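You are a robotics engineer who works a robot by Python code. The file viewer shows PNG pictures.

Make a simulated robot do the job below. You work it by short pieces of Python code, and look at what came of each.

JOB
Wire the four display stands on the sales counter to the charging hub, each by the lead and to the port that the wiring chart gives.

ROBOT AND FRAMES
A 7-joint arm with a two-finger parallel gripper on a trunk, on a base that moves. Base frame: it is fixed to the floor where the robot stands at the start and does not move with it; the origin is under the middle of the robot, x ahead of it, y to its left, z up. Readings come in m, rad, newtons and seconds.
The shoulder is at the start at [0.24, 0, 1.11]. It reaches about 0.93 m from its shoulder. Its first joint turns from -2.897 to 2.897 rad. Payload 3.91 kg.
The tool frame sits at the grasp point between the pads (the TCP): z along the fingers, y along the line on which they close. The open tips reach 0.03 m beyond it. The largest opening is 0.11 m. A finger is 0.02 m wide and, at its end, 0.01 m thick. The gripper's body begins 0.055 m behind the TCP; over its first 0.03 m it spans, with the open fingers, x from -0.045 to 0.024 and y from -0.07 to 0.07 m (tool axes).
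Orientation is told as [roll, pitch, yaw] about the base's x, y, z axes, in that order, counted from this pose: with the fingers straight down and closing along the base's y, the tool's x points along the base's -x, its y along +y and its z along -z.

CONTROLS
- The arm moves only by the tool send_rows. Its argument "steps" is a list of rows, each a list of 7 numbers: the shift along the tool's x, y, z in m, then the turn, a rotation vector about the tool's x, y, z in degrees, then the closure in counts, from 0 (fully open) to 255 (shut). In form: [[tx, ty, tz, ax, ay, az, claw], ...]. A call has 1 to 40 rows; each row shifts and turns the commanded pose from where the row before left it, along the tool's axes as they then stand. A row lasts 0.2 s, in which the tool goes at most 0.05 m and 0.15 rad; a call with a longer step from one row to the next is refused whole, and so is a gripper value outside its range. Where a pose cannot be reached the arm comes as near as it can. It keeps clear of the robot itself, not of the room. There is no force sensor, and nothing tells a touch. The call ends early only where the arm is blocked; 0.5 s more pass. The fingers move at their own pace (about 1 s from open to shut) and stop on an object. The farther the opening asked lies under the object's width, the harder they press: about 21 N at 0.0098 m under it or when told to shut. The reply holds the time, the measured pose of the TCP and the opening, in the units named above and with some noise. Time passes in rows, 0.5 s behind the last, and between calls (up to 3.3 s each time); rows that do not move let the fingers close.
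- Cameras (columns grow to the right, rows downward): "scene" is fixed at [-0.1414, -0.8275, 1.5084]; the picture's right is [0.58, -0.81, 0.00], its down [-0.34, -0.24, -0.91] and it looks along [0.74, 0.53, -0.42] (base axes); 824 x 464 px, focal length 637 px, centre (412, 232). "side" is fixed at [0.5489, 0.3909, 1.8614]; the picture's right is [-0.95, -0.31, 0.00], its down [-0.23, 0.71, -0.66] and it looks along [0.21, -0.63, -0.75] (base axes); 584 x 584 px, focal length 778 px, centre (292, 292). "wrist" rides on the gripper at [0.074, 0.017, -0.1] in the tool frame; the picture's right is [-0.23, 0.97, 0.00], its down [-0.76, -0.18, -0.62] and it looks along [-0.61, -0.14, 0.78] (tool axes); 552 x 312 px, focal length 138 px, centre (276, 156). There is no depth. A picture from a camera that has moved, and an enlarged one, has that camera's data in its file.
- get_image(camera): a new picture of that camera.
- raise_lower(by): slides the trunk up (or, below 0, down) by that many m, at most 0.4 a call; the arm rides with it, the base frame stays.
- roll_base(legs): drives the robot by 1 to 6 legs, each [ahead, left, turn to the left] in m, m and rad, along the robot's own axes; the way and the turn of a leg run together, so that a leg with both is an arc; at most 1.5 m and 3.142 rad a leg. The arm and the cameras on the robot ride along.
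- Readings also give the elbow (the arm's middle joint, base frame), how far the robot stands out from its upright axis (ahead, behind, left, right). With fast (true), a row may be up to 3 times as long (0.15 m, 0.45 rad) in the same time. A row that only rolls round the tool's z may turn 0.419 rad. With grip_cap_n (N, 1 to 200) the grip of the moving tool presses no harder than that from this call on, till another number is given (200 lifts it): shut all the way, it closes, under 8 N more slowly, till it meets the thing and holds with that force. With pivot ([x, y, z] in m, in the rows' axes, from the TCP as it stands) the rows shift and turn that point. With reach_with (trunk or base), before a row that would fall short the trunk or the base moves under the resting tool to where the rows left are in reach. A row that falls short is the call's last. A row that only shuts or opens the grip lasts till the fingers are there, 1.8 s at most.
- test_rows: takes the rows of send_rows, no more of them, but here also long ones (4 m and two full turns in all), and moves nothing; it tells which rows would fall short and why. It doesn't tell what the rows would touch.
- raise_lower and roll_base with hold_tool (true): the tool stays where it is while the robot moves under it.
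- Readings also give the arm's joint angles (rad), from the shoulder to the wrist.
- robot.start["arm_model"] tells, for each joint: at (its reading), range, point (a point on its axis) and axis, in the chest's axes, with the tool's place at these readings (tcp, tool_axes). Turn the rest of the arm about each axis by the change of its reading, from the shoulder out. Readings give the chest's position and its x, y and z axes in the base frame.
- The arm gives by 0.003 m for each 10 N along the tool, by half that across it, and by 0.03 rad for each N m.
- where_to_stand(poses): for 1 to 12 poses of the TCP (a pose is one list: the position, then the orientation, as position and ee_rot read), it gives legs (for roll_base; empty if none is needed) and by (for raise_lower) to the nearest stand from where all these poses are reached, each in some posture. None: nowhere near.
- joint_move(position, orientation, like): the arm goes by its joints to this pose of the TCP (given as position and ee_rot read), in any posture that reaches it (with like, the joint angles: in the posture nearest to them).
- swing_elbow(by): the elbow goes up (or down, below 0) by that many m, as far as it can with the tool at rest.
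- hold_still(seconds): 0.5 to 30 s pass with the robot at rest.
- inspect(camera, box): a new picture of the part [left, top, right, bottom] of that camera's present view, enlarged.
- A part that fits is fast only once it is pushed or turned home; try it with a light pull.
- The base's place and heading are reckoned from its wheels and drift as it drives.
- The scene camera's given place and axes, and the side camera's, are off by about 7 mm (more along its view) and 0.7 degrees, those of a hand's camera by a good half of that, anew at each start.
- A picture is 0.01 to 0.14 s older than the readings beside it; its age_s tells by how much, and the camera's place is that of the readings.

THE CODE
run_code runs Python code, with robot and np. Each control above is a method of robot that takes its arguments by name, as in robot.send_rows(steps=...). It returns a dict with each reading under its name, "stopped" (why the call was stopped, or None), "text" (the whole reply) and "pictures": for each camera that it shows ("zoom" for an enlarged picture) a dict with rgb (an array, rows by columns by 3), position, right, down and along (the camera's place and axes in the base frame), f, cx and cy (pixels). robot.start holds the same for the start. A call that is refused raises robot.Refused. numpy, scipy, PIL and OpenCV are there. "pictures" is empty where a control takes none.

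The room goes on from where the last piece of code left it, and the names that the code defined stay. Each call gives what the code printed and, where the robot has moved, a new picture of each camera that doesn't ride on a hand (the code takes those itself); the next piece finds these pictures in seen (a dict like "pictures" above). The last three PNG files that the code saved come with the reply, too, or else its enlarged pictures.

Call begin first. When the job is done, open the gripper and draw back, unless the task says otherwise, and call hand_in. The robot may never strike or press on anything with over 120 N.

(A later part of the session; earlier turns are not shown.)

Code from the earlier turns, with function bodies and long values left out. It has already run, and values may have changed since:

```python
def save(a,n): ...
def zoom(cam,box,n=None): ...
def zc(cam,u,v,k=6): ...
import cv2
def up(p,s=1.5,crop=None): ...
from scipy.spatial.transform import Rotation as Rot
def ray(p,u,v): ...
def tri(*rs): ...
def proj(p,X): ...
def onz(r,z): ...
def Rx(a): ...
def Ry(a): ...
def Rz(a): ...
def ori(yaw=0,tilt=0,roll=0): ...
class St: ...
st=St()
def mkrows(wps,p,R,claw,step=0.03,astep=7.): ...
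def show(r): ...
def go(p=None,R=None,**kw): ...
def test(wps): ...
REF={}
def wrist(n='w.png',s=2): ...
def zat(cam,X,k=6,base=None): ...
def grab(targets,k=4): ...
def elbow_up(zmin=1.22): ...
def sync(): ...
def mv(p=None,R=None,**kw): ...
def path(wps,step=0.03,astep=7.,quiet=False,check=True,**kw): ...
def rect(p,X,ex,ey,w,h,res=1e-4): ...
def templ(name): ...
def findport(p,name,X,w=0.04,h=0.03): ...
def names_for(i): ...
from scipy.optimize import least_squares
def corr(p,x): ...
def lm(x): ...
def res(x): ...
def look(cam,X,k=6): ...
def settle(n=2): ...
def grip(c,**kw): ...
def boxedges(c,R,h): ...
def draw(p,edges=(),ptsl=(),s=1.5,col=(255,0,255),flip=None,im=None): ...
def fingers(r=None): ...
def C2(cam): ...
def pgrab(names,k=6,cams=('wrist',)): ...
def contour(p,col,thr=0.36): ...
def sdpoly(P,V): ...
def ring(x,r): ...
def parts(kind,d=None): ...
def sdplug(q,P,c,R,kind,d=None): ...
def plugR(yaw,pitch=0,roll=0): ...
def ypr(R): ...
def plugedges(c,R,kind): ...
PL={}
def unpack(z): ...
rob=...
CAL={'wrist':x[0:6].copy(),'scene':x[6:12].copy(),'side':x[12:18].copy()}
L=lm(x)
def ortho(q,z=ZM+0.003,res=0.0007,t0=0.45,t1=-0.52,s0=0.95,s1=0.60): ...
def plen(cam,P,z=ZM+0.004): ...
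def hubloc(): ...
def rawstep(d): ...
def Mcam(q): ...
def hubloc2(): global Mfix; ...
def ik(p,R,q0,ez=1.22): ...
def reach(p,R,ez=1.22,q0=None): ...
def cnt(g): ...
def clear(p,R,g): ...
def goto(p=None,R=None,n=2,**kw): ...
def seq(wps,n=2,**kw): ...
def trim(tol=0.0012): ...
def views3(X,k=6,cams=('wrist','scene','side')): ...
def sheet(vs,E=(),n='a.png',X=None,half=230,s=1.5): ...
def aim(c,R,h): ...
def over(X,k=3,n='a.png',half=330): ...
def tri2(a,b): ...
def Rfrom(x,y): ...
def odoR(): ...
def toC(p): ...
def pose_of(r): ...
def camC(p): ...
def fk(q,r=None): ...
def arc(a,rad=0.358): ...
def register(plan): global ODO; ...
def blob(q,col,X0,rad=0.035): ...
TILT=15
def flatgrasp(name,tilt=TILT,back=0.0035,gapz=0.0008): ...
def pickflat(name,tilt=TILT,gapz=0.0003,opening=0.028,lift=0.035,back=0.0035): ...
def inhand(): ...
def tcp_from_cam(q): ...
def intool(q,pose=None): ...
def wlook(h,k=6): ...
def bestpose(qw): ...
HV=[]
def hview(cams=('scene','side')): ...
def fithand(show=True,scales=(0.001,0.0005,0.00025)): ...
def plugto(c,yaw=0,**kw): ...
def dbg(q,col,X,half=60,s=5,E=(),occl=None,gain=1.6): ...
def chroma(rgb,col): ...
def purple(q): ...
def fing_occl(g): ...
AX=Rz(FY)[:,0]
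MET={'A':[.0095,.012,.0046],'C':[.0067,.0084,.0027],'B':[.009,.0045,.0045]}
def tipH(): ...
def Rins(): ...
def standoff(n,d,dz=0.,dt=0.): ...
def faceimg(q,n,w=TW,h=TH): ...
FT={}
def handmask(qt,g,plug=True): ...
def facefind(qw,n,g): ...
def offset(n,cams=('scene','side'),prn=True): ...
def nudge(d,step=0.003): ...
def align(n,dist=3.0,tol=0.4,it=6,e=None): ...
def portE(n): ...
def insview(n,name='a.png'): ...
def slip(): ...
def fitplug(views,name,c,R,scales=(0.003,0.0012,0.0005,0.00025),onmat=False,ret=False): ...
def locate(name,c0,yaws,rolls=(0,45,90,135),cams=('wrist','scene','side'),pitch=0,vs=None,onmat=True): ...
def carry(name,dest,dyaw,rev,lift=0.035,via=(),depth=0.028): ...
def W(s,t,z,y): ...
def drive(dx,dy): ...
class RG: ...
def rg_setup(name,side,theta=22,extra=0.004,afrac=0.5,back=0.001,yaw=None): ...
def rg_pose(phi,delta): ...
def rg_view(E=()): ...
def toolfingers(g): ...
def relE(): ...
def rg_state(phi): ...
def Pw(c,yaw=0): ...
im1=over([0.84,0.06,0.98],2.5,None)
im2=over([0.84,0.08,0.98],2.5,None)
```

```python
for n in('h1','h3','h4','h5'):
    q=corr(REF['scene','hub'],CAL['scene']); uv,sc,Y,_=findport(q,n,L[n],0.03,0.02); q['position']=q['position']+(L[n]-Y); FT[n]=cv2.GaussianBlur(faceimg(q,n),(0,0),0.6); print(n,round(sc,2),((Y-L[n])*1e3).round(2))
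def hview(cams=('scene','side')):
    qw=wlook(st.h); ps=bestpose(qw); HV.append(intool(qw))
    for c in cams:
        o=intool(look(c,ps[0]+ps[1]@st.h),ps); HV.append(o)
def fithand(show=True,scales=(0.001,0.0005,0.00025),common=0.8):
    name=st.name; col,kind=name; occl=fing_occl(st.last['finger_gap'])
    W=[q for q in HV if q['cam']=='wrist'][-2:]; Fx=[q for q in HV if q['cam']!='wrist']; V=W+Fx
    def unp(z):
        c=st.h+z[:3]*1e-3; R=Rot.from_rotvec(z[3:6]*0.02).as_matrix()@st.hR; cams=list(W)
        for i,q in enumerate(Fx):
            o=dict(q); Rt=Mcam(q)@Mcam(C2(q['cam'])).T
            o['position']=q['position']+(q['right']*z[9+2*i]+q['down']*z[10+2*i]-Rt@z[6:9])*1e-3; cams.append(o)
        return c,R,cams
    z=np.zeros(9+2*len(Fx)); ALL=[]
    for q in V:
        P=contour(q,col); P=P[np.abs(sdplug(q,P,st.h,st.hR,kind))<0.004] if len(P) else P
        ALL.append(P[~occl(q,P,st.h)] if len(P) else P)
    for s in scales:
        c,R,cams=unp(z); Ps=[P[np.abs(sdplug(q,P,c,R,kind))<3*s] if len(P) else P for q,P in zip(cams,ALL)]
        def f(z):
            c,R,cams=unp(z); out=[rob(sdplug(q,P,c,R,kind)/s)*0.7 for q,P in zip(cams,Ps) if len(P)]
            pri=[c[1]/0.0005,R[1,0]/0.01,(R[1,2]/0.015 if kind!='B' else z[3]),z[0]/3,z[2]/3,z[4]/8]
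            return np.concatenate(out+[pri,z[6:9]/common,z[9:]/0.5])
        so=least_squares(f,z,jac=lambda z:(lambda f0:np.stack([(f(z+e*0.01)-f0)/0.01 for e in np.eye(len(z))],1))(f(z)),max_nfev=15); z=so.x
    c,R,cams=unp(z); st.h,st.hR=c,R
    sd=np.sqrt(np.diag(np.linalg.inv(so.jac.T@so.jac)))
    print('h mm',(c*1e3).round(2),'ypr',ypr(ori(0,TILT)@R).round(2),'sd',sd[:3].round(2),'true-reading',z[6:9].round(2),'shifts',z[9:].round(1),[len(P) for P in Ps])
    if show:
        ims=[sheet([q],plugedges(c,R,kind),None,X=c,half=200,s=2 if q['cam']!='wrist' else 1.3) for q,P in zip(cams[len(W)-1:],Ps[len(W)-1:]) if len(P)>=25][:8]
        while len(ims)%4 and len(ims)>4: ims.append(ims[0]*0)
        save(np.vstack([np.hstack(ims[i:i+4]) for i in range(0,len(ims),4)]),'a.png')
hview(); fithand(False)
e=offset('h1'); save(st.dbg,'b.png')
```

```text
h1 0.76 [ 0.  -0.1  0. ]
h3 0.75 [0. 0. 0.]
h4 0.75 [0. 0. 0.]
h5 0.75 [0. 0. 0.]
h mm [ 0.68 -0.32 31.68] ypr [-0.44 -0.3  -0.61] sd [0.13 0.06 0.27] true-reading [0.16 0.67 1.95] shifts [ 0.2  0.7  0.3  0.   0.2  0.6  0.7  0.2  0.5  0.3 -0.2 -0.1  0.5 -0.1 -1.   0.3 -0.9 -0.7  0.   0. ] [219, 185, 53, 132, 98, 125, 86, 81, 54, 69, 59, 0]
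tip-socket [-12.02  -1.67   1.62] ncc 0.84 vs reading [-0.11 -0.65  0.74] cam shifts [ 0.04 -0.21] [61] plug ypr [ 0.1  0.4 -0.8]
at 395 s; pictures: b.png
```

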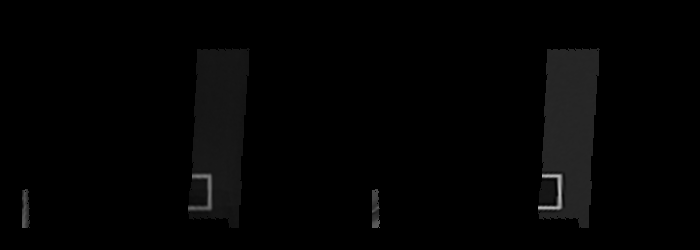

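```python
def align(n,dist=2.5,tol=0.5,it=5,e=None,tgt=(0,-0.2)):
    e=offset(n) if e is None else e
    for k in range(it):
        dt,dz=e[1]-tgt[0],e[2]-tgt[1]
        if max(abs(dt),abs(dz))<tol and abs(e[0]+dist)<1.3: break
        gain=1.0 if k==0 else 0.6
        nudge([-dist-e[0] if abs(e[0]+dist)>1.0 else 0,-gain*dt,-gain*dz]); e=offset(n)
    return e
def feed(n,e,maxlag=9,steps=12,step=1.8,tgt=(0,-0.2)):
    full=MET[st.name[1]][0]*1e3; st.cum=e[0]; first=True
    for k in range(steps):
        d=[step,-0.5*(e[1]-tgt[0]),-0.5*(e[2]-tgt[1])] if e[0]<0.3 else [step,0,0]
        nudge(d,0.001); st.cum+=step; print('aim',round(st.cum,1),'slip',slip(),end=' '); e=offset(n)
        if e[0]>full-0.6: print('home'); break
        if st.cum-e[0]>(maxlag if e[0]>1.5 else 3.5): print('held up'); break
    return e
e=align('h1',e=e); im1=insview('h1',None); e=feed('h1',e); save(np.vstack([im1,insview('h1',None)]),'a.png')
```

```text
tip-socket [-2.98 -0.61 -1.19] ncc 0.9 vs reading [-0.8  -1.19  1.84] cam shifts [ 0.07 -0.58] [47] plug ypr [ 0.   0.4 -0.7]
tip-socket [-3.58  0.95 -0.06] ncc 0.91 vs reading [-1.14 -1.13  0.81] cam shifts [ 0.2  -0.66] [74] plug ypr [ 0.1  0.4 -0.7]
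tip-socket [-2.1  -0.03  0.13] ncc 0.93 vs reading [-0.37 -0.17  1.85] cam shifts [ 0.11 -0.56] [51] plug ypr [ 0.   0.4 -0.7]
aim -0.3 slip 0.25 tip-socket [-0.4   0.19  0.27] ncc 0.94 vs reading [-0.81 -0.96  1.32] cam shifts [ 0.24 -0.71] [55] plug ypr [-0.   0.4 -0.7]
aim 1.5 slip 0.28 tip-socket [ 1.1   0.47 -0.43] ncc 0.92 vs reading [-0.36 -1.01  1.82] cam shifts [ 0.23 -0.68] [51] plug ypr [-0.   0.3 -0.7]
aim 3.3 slip 0.29 tip-socket [ 2.42  0.01 -0.21] ncc 0.93 vs reading [-1.18 -0.35  1.51] cam shifts [ 0.11 -0.64] [68] plug ypr [ 0.   0.1 -0.7]
aim 5.1 slip 0.3 tip-socket [ 3.34 -0.1  -0.56] ncc 0.95 vs reading [-0.9  -1.58  2.59] cam shifts [ 0.04 -0.65] [50] plug ypr [-0.1  0.2 -0.6]
aim 6.9 slip 0.29 tip-socket [ 4.32 -0.36 -0.49] ncc 0.91 vs reading [-1.   -1.11  1.5 ] cam shifts [ 0.15 -0.64] [56] plug ypr [-0.2  0.1 -0.7]
aim 8.7 slip 0.29 tip-socket [ 5.27 -0.42 -0.21] ncc 0.92 vs reading [-1.19 -0.8   0.95] cam shifts [ 0.16 -0.57] [66] plug ypr [-0.1 -0.1 -0.6]
aim 10.5 slip 0.26 tip-socket [ 8.36 -0.39 -0.45] ncc 0.89 vs reading [-0.59 -1.31  1.79] cam shifts [ 0.12 -0.53] [55] plug ypr [-0.1 -0.1 -0.6]
aim 12.3 slip 0.24 tip-socket [ 9.8  -0.43 -0.33] ncc 0.84 vs reading [-1.4  -1.62  1.3 ] cam shifts [ 0.01 -0.45] [67] plug ypr [-0.2 -0.1 -0.6]
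home
at 405 s; pictures: scene, side, a.png
```

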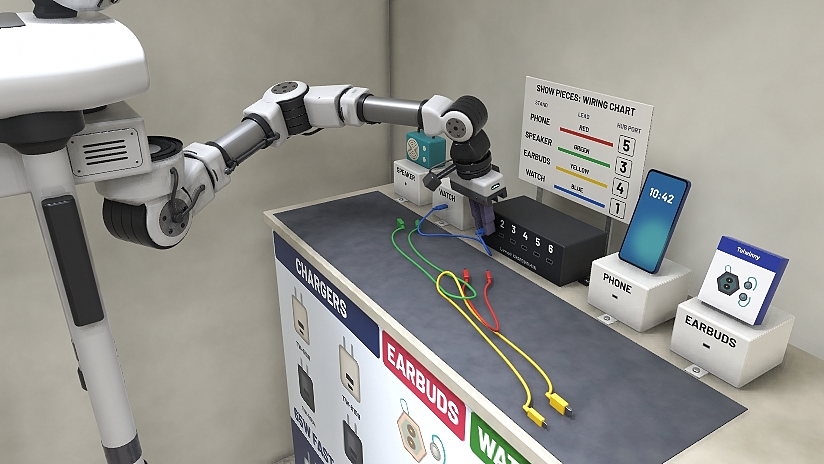

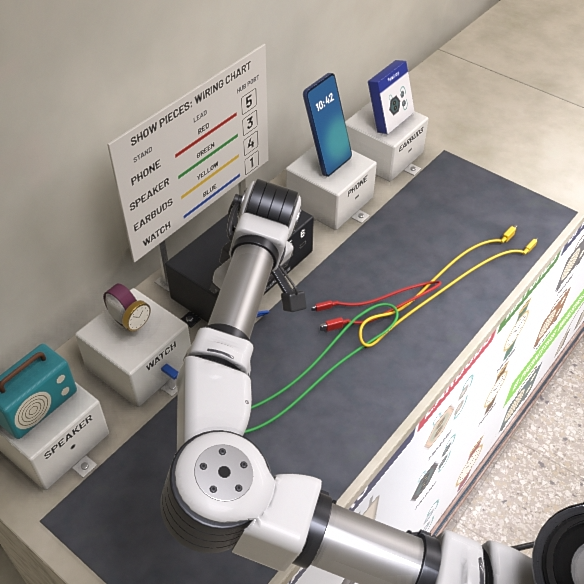

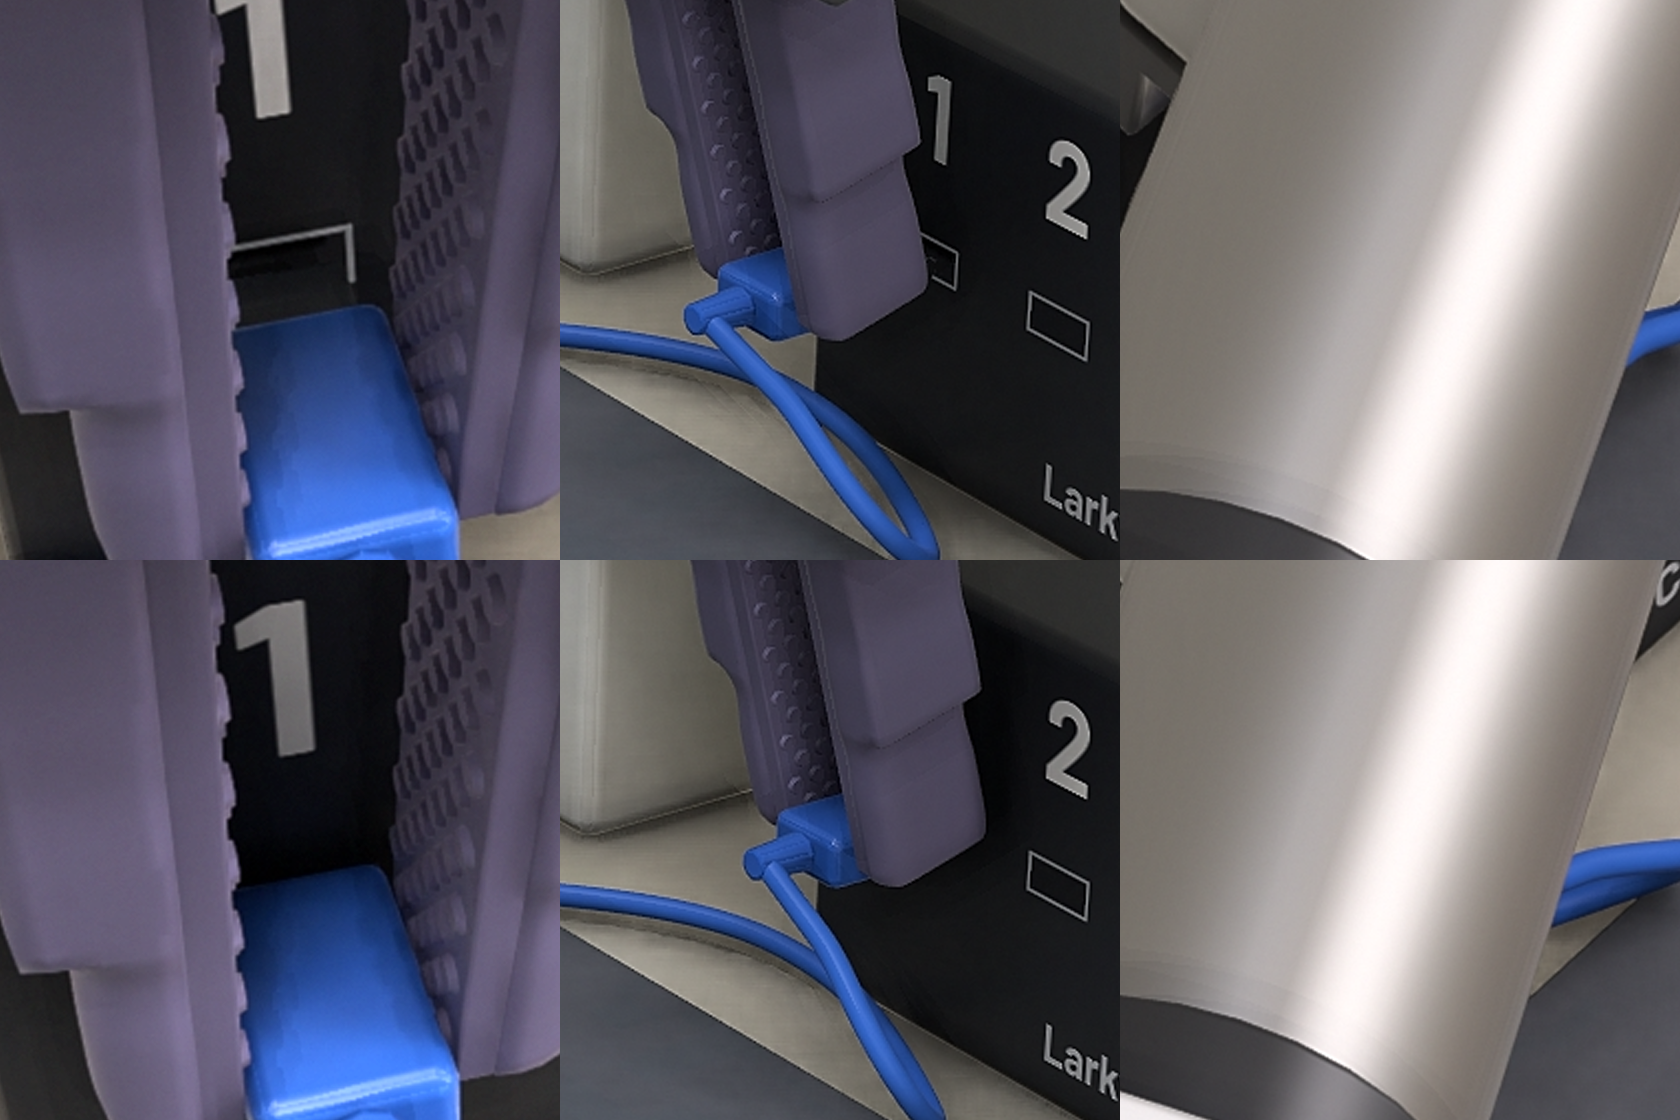

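```python
def finish(n,e,opening=None):
    d0=e[0]; 
    for tgt in (d0+5.0,d0+2,d0-2.0,d0):
        nudge([tgt-st.cum,0,0],0.001); st.cum=tgt; print('aim',round(tgt,1),'slip',slip(),end=' '); e=offset(n)
    w={'A':0.016,'C':0.012,'B':0.011}[st.name[1]]
    grip(cnt(opening or w+0.005))
    goto(st.p-st.R[:,2]*0.03-AX*0.003,step=0.008)
finish('h1',e)
goto([0.76,0.20,1.09],ori(30,10)); grip(cnt(0.05))
im=over([0.86,0.10,0.98],3,'a.png')
```

```text
aim 14.8 slip 0.23 tip-socket [ 9.78 -0.39 -0.46] ncc 0.88 vs reading [-1.04 -1.72  1.92] cam shifts [ 0.1 -0.6] [62] plug ypr [-0.1 -0.6 -0.5]
aim 11.8 slip 0.25 tip-socket [ 9.9  -0.4  -0.56] ncc 0.86 vs reading [-0.92 -1.24  2.23] cam shifts [ 0.05 -0.59] [61] plug ypr [-0.   0.  -0.6]
aim 7.8 slip 0.23 tip-socket [ 9.85 -0.4  -0.32] ncc 0.87 vs reading [-1.11 -1.68  1.55] cam shifts [ 0.06 -0.52] [63] plug ypr [-0.1  0.7 -0.7]
aim 9.8 slip 0.25 tip-socket [ 9.8  -0.42 -0.36] ncc 0.88 vs reading [-1.06 -1.7   1.32] cam shifts [ 0.07 -0.48] [64] plug ypr [-0.   0.5 -0.6]
gap 0.0209
t 411.9 p [0.8788 0.0479 1.0546] err mm [ 0.8163 -0.429   1.8297] rot err [-0.06  0.15  0.1 ] gap 0.0209 q [-0.564, 1.874, 1.48, 1.663, 1.508, 1.508, 2.023] elb [0.64 0.35 1.22]  
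t 414.0 p [0.7582 0.1992 1.0925] err mm [-1.7872 -0.7507  2.5   ] rot err [-0.06 -0.    0.13] gap 0.0209 q [-1.059, 1.946, 1.285, 2.023, 1.283, 1.642, 1.602] elb [0.52 0.47 1.25]  
gap 0.05
at 415 s; pictures: scene, side, a.png
```

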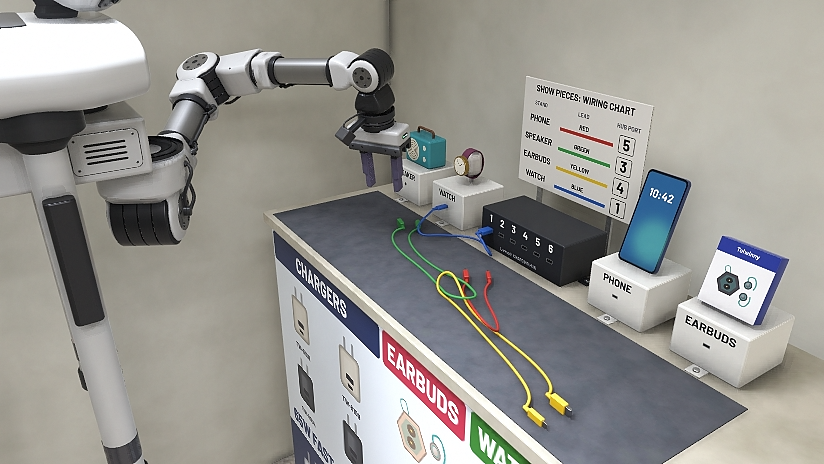

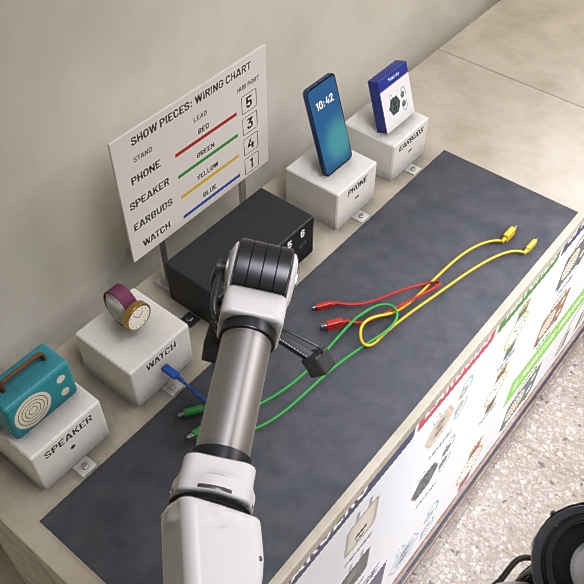

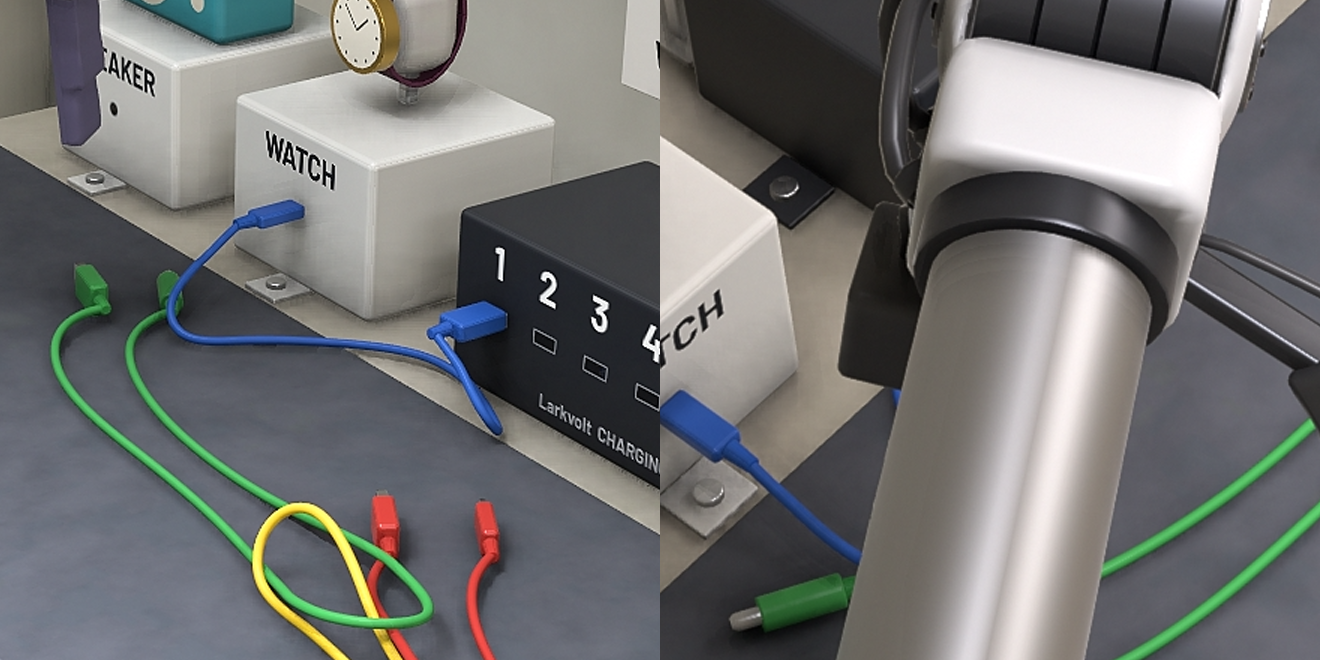

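```python
goto([0.805,0.20,1.04],ori(65,10)); elbow_up(1.2); grip(cnt(0.08))
a=locate('gA',[0.808,0.235,0.966],(60,80),(90,)); b=locate('gB',[0.844,0.203,0.9635],(60,),(0,))
save(np.vstack([a,b]),'a.png'); save(draw(look('wrist',[0.82,0.21,0.965],3),s=2),'b.png')
```

```text
t 416.6 p [0.8068 0.2022 1.0401] err mm [1.7943 2.2305 0.1   ] rot err [0.2  0.22 0.03] gap 0.05 q [-0.913, 1.965, 1.511, 1.866, 1.328, 1.602, 1.063] elb [0.56 0.44 1.25]  
gap 0.08
gA [0.8121 0.2214 0.9658] [74.5 -0.2 88.9] [167, 99, 0] [-0.6  0.1 -0.1 -0.3  0.   0. ]
gB [0.8445 0.2046 0.9631] [59.8  0.   3. ] [126, 62, 0] [-0.6  0.  -0.1 -0.3  0.   0. ]
at 418 s; pictures: scene, side, a.png, b.png
```

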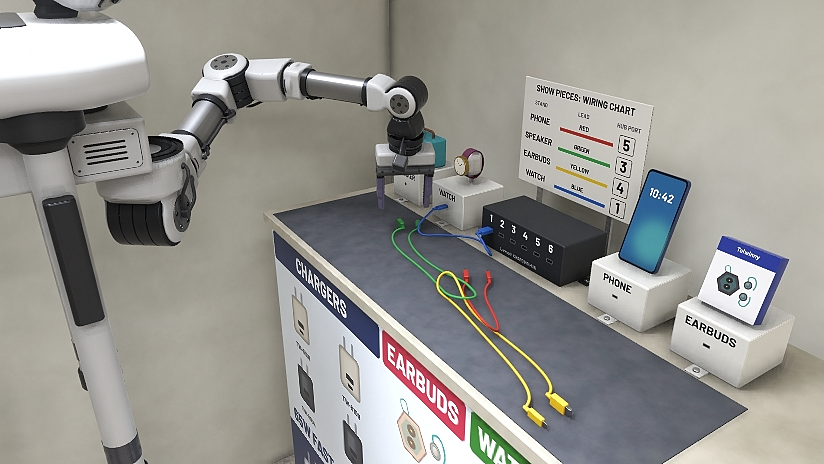

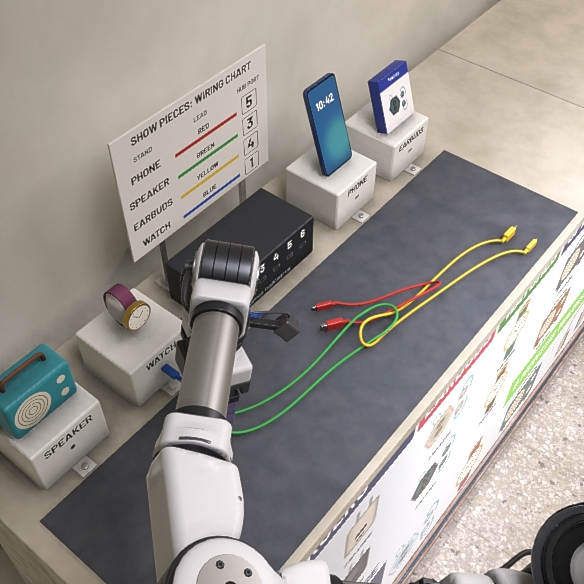

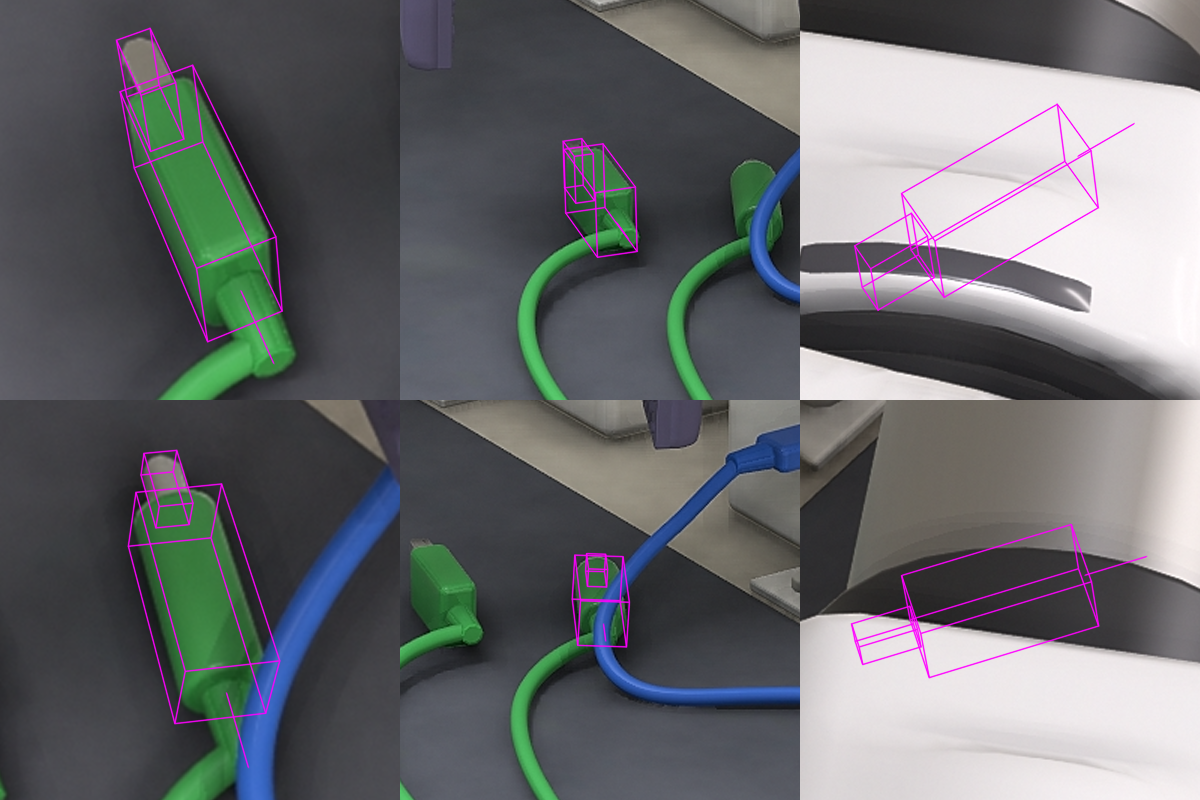

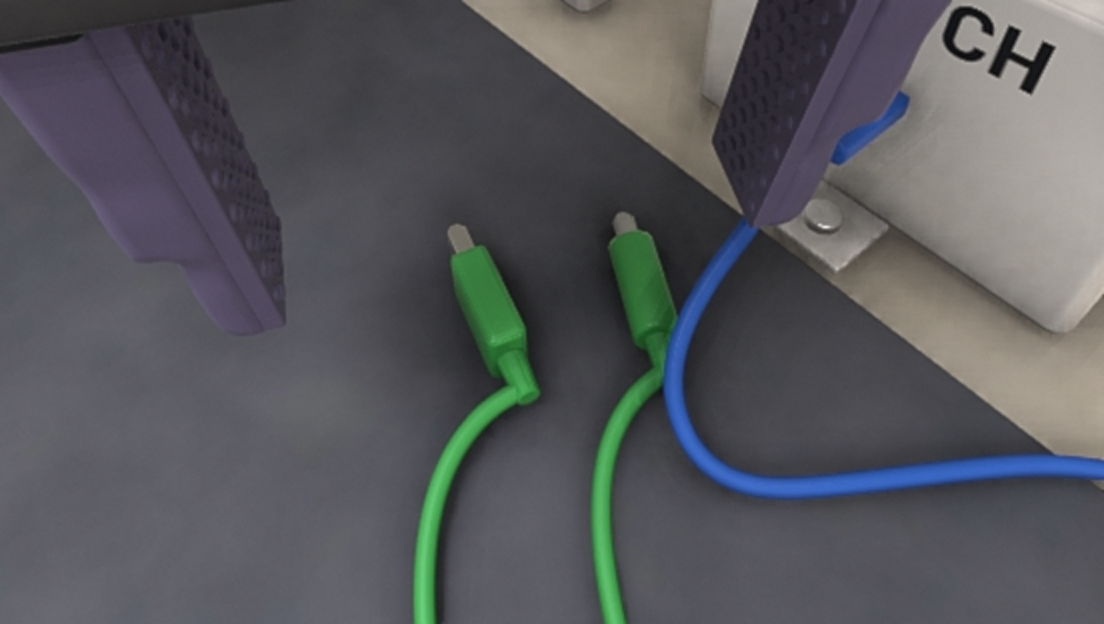

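```python
c,Rp=PL['gB']; y=ypr(Rp)[0]; fw=Rz(y)[:,0]; R=ori(y,0,-13); h=np.array([0,0,0.0272]); pg=aim(c+fw*0.005,R,h); print(clear(pg,R,0.017))
grip(cnt(0.017)); goto(pg+fw*0.03+[0,0,0.03],R); goto(pg+fw*0.03+[0,0,0.004],R,step=0.008); trim()
goto(pg+[0,0,0.002],R,step=0.008); im1=sheet(views3(c,4),(),None,X=c+[0,0,0.012],half=230)
save(im1,'a.png')
```

```text
[ -1.8  71.7 105.1]
gap 0.0173
t 420.1 p [0.8564 0.2385 1.0193] err mm [-0.5187  0.5911 -0.3142] rot err [ 0.1  -0.06 -0.05] gap 0.0173 q [-1.037, 1.787, 1.463, 1.787, 1.389, 1.405, 1.339] elb [0.53 0.48 1.19]  
t 421.5 p [0.8567 0.2403 0.9952] err mm [-0.1614  2.4438  1.5858] rot err [ 0.04 -0.16  0.06] gap 0.0173 q [-1.04, 1.759, 1.499, 1.806, 1.428, 1.374, 1.328] elb [0.54 0.48 1.18]  
t 422.2 p [0.8575 0.2373 0.9946] err mm [ 0.5809 -0.5925  0.9858] rot err [ 0.04 -0.16  0.06] gap 0.0173 q [-1.033, 1.759, 1.503, 1.805, 1.429, 1.372, 1.326] elb [0.54 0.48 1.18]  
t 423.5 p [0.8419 0.2112 0.9909] err mm [ 0.1556 -0.8157 -0.7142] rot err [ 0.04 -0.16  0.06] gap 0.0173 q [-1.019, 1.768, 1.504, 1.878, 1.44, 1.36, 1.237] elb [0.54 0.48 1.18]
at 424 s; pictures: scene, side, a.png
```

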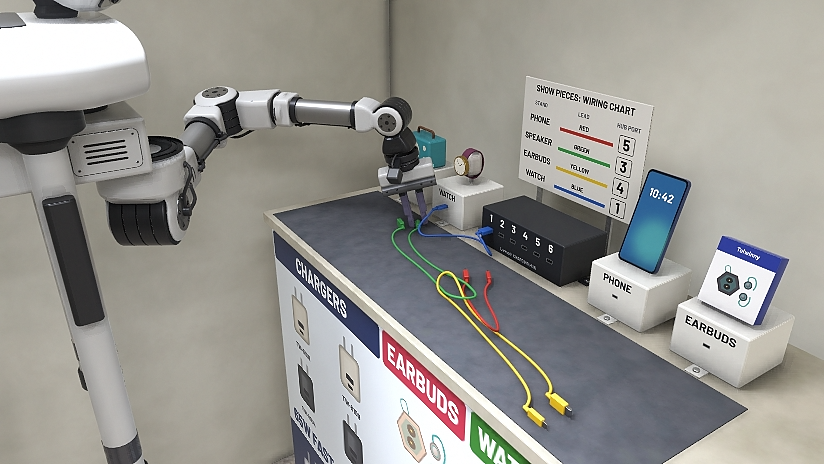

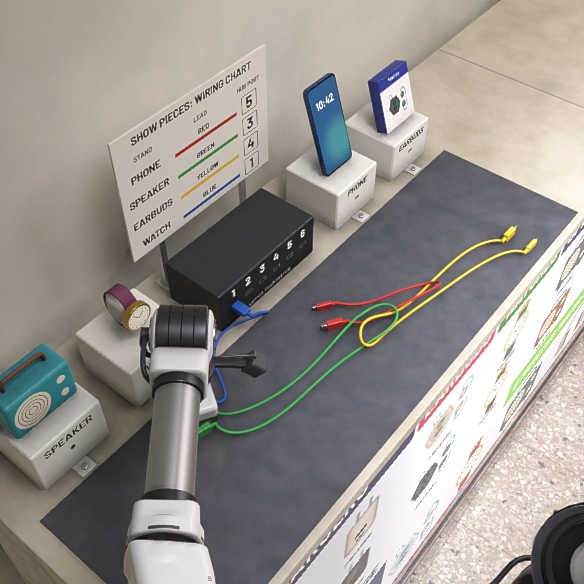

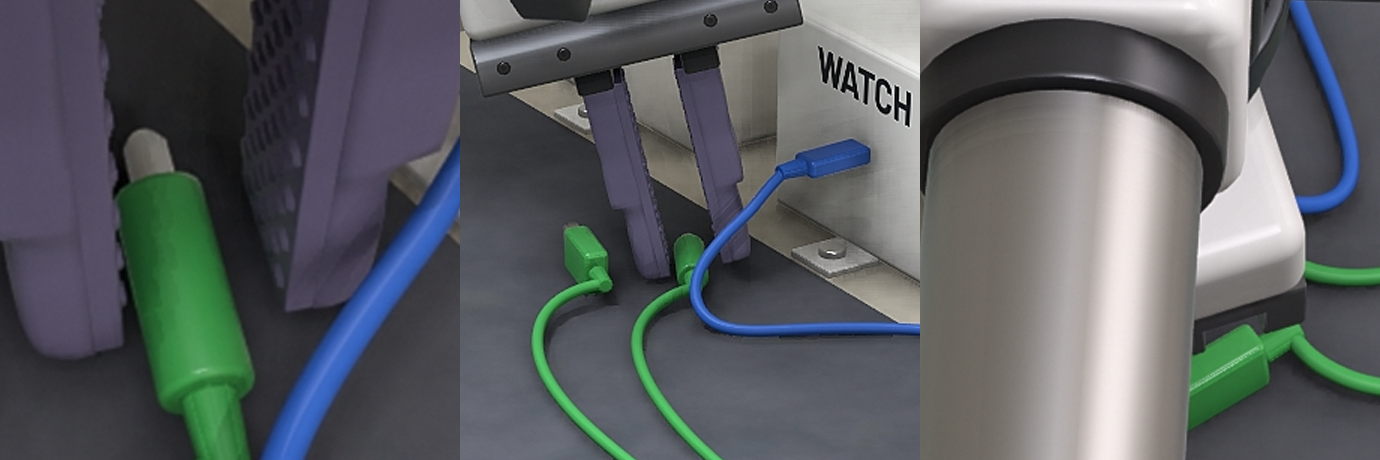

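```python
goto(pg+[0,0,-0.0003],R,step=0.002); grip(255)
R2=ori(35,0,0); hh=h+[0.005,0,0]
seq([(st.p+fw*0.03+[0,0,0.006],R),(aim([0.84,0.29,0.975],R2,hh),R2),(aim([0.83,0.325,0.970],R2,hh),R2)],step=0.012); trim()
goto(aim([0.83,0.325,0.9642],R2,hh),R2,step=0.004); grip(cnt(0.02)); goto(st.p+[0,0,0.03],step=0.01)
goto([0.815,0.315,1.03],ori(35,15)); grip(cnt(0.04))
a=locate('gB',[0.83,0.325,0.9635],(35,60),(0,)); save(a,'a.png')
```

```text
t 424.4 p [0.842  0.2113 0.9906] err mm [ 0.2129 -0.6864  1.2858] rot err [ 0.04 -0.16  0.06] gap 0.0171 q [-1.019, 1.766, 1.504, 1.876, 1.44, 1.358, 1.239] elb [0.54 0.48 1.18]  
gap 0.01
t 428.1 p [0.8317 0.3261 0.9994] err mm [-2.4019 -1.781   2.2   ] rot err [ 0.18 -0.15  0.13] gap 0.0099 q [-1.098, 1.784, 1.517, 1.691, 1.354, 1.599, 1.941] elb [0.52 0.5  1.19]  
t 428.9 p [0.8349 0.3274 0.9967] err mm [ 0.8277 -0.4282 -0.5   ] rot err [-0.22  0.41 -0.04] gap 0.0099 q [-1.096, 1.777, 1.52, 1.679, 1.353, 1.599, 1.951] elb [0.52 0.49 1.19]  
t 429.8 p [0.8342 0.3266 0.9899] err mm [ 0.0746 -1.2546 -1.5   ] rot err [-0.15  0.11  0.07] gap 0.0099 q [-1.096, 1.77, 1.529, 1.684, 1.363, 1.59, 1.948] elb [0.52 0.5  1.18]  
gap 0.0198
t 431.9 p [0.8367 0.325  1.0202] err mm [ 2.6176 -2.8461 -1.2   ] rot err [-0.24  0.04  0.07] gap 0.0198 q [-1.089, 1.805, 1.491, 1.66, 1.325, 1.628, 1.955] elb [0.52 0.49 1.2 ]  
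t 433.0 p [0.8163 0.3136 1.0267] err mm [ 1.2549 -1.4054 -3.3   ] rot err [-0.22  0.6   0.23] gap 0.0198 q [-1.18, 1.871, 1.47, 1.92, 1.501, 1.51, 1.778] elb [0.49 0.5  1.22]  
gap 0.0399
gB [0.8302 0.3201 0.9638] [59.5 -1.1 -9.9] [154, 67, 0] [-0.9  0.6 -0.4 -0.   0.   0. ]
at 434 s; pictures: scene, side, a.png
```

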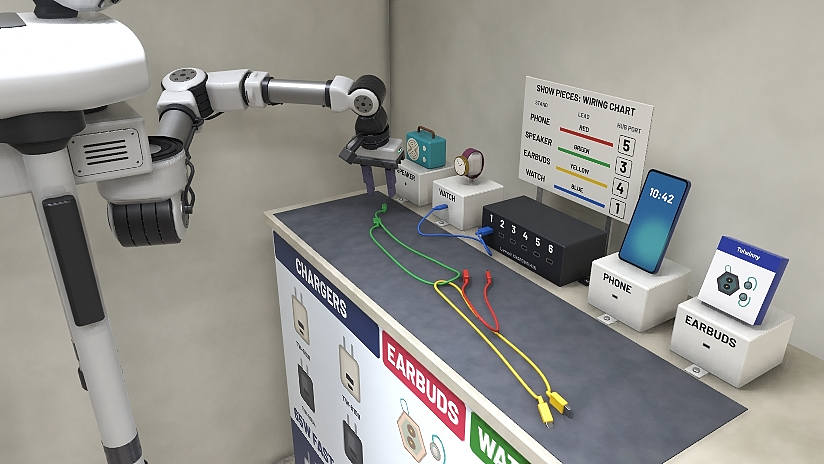

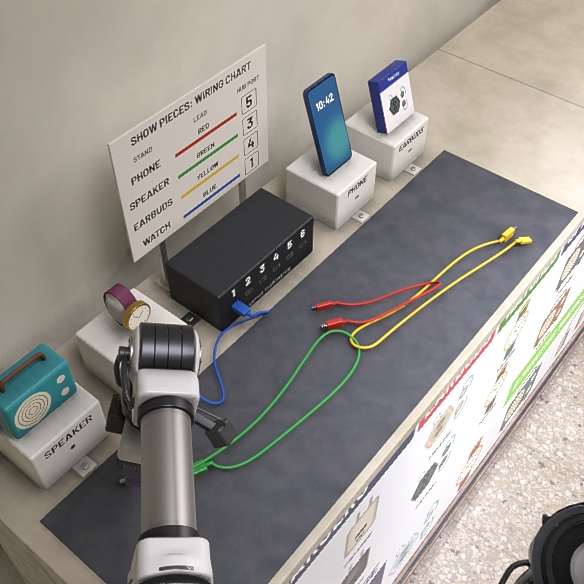

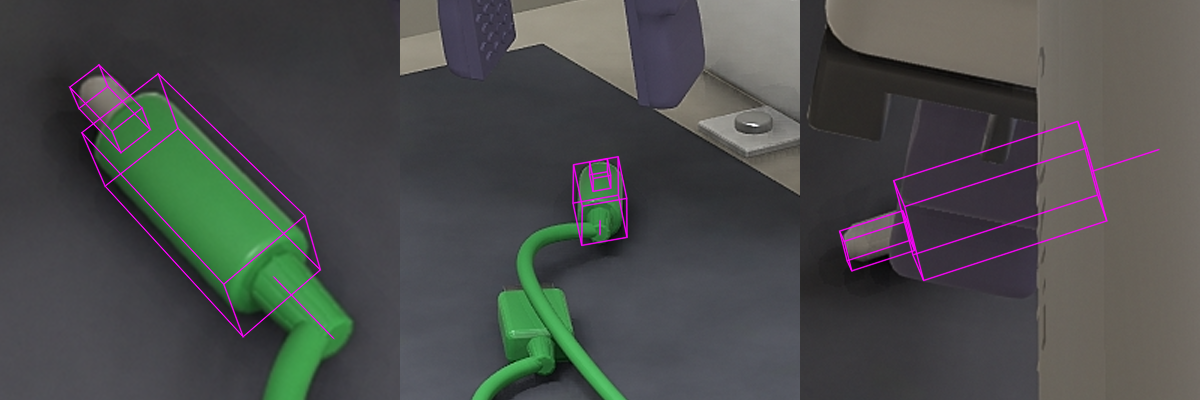

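```python
im1=pickflat('gB',opening=0.024,gapz=0.0,lift=0.03)
HV.clear(); hview()
plugto([0.83,0.32,1.0],20,astep=5); hview()
plugto([0.83,0.32,1.0],-15,astep=5); hview()
plugto([0.85,0.345,1.0],-12,astep=5); hview()
fithand(); over([0.80,0.28,0.98],3,'b.png')
```

```text
gap 0.0239
t 435.9 p [0.8284 0.3125 1.0006] err mm [ 2.1855 -0.8358 -0.966 ] rot err [0.1  0.26 0.03] gap 0.0239 q [-1.084, 1.883, 1.573, 1.855, 1.522, 1.546, 1.342] elb [0.52 0.49 1.22]  
t 436.6 p [0.8261 0.3136 1.0013] err mm [-0.0843  0.3252 -0.266 ] rot err [ 0.16  0.36 -0.12] gap 0.0239 q [-1.091, 1.885, 1.571, 1.864, 1.522, 1.545, 1.342] elb [0.52 0.49 1.22]  
t 437.7 p [0.8264 0.314  0.9877] err mm [ 0.2169  0.6558 -1.866 ] rot err [ 0.06  0.42 -0.12] gap 0.0239 q [-1.087, 1.869, 1.59, 1.869, 1.541, 1.529, 1.335] elb [0.51 0.49 1.22]  
gap 0.0098
t 439.8 p [0.8258 0.3143 1.0176] err mm [-0.3362  0.9783 -1.966 ] rot err [-0.14  0.08 -0.05] gap 0.0098 q [-1.1, 1.904, 1.541, 1.854, 1.496, 1.56, 1.358] elb [0.51 0.48 1.23]  
t 441.9 p [0.8223 0.3176 1.0253] err mm [-0.2505  0.3523 -0.4501] rot err [ 0.07  0.13 -0.2 ] gap 0.0098 q [-1.208, 1.836, 1.456, 1.918, 1.511, 1.463, 2.07] elb [0.48 0.51 1.21]  
t 443.8 p [0.8218 0.3204 1.0254] err mm [-0.5836 -1.6162 -0.3501] rot err [-0.28 -0.17 -0.18] gap 0.0098 q [-1.258, 1.742, 1.398, 1.892, 1.45, 1.431, 2.756] elb [0.47 0.53 1.18]  
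t 444.7 p [0.8436 0.3469 1.024 ] err mm [ 1.3651  0.221  -1.7501] rot err [-0.27  0.05 -0.16] gap 0.0098 q [-1.239, 1.738, 1.415, 1.794, 1.461, 1.435, 2.782] elb [0.47 0.52 1.18]  
h mm [-0.78  0.35 26.32] ypr [ 0.89 -2.17 -0.84] sd [0.18 0.08 0.36] true-reading [ 1.04 -0.55  0.51] shifts [ 0.1 -0.1 -0.1  0.3 -0.3  0.2 -0.  -0.  -0.  -0.4 -0.  -0.   0.1  0.4  0.   0. ] [159, 157, 40, 63, 44, 0, 62, 0, 54, 0]
at 445 s; pictures: scene, side, a.png, b.png
```

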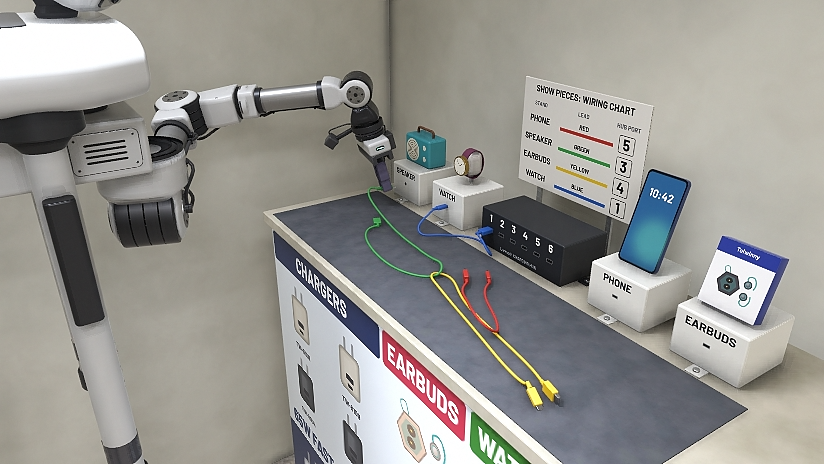

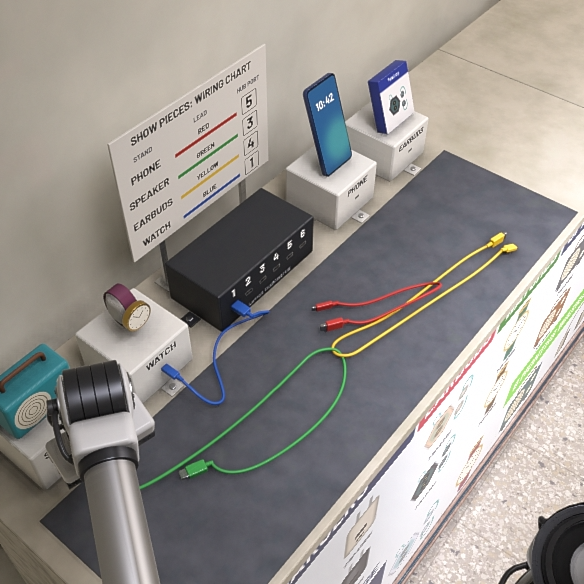

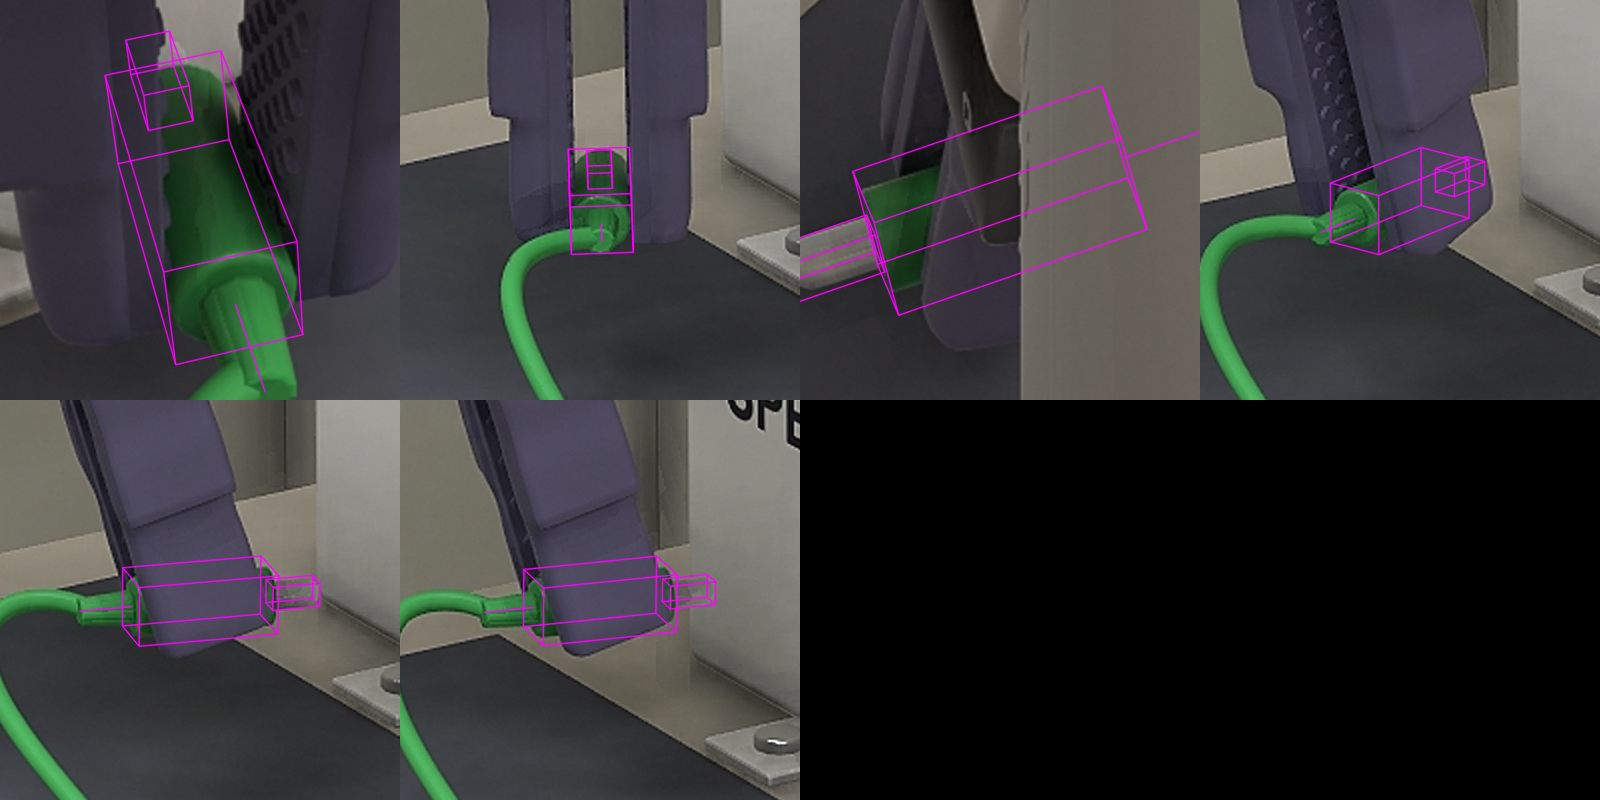

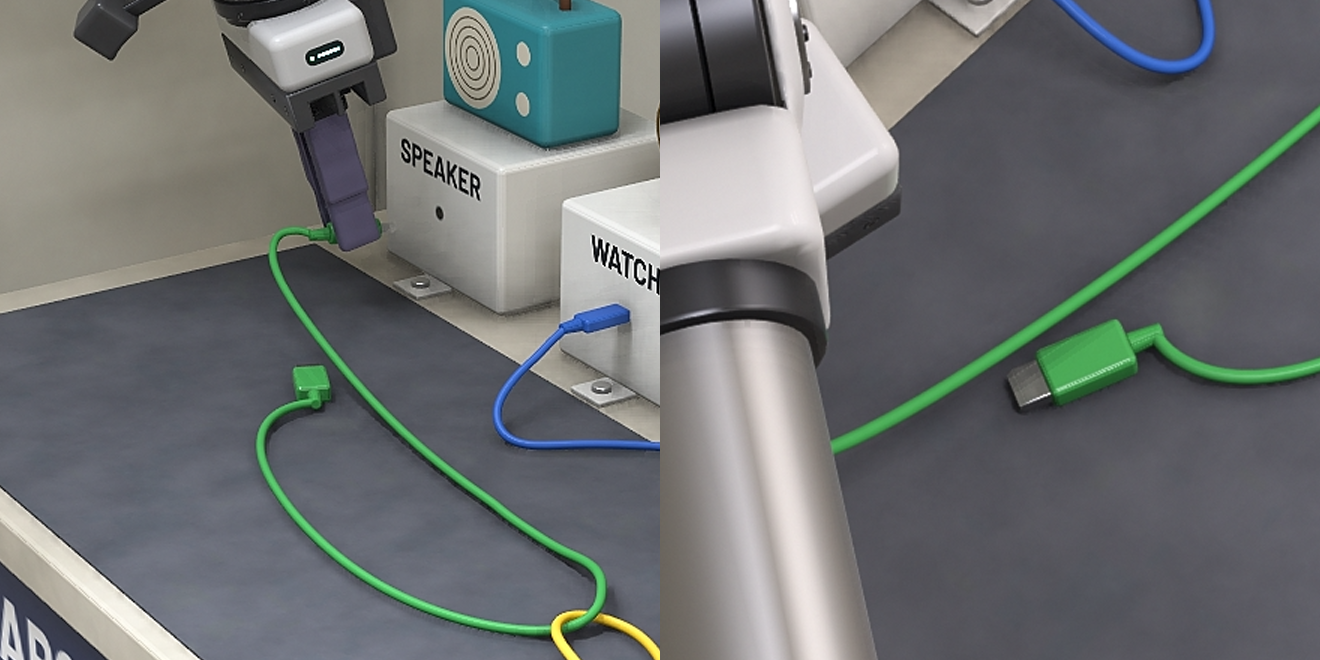

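```python
goto(*standoff('spk',0.025),astep=5); elbow_up(1.2); goto(*standoff('spk',0.010),step=0.008); trim()
e=offset('spk'); d1=st.dbg.copy(); e=align('spk',e=e); insview('spk'); save(np.vstack([d1,st.dbg]),'b.png')
```

```text
t 445.8 p [0.8513 0.3516 1.0193] err mm [ 0.1602  0.9387 -1.3567] rot err [-0.16 -0.14 -0.05] gap 0.0098 q [-1.234, 1.754, 1.445, 1.812, 1.527, 1.395, 2.541] elb [0.48 0.52 1.18]  
t 448.0 p [0.8672 0.3508 1.0197] err mm [ 0.9922  0.0935 -0.9567] rot err [-0.33 -0.14 -0.16] gap 0.0098 q [-1.19, 2.065, 1.723, 1.759, 1.251, 1.082, 2.618] elb [0.47 0.48 1.28]  
t 448.7 p [0.867  0.3495 1.0195] err mm [ 0.8642 -1.2421 -1.1567] rot err [-0.    0.26 -0.23] gap 0.0098 q [-1.187, 2.051, 1.709, 1.754, 1.264, 1.107, 2.615] elb [0.48 0.48 1.27]  
tip-socket [-11.32  -3.07  -2.8 ] ncc 0.83 vs reading [-1.68 -1.88 -1.11] cam shifts [-0.08 -0.04] [10] plug ypr [ 1.  -0.2 -0.8]
tip-socket [-0.51  2.59  2.39] ncc 0.69 vs reading [ 1.36 -0.93  1.17] cam shifts [ 0.21 -0.21] [40] plug ypr [ 1.1 -0.2 -0.9]
tip-socket [-2.3   0.19  0.14] ncc 0.62 vs reading [ 0.88 -0.61  0.16] cam shifts [ 0.26 -0.23] [41] plug ypr [ 1.  -0.2 -0.8]
at 451 s; pictures: scene, side, a.png, b.png
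```

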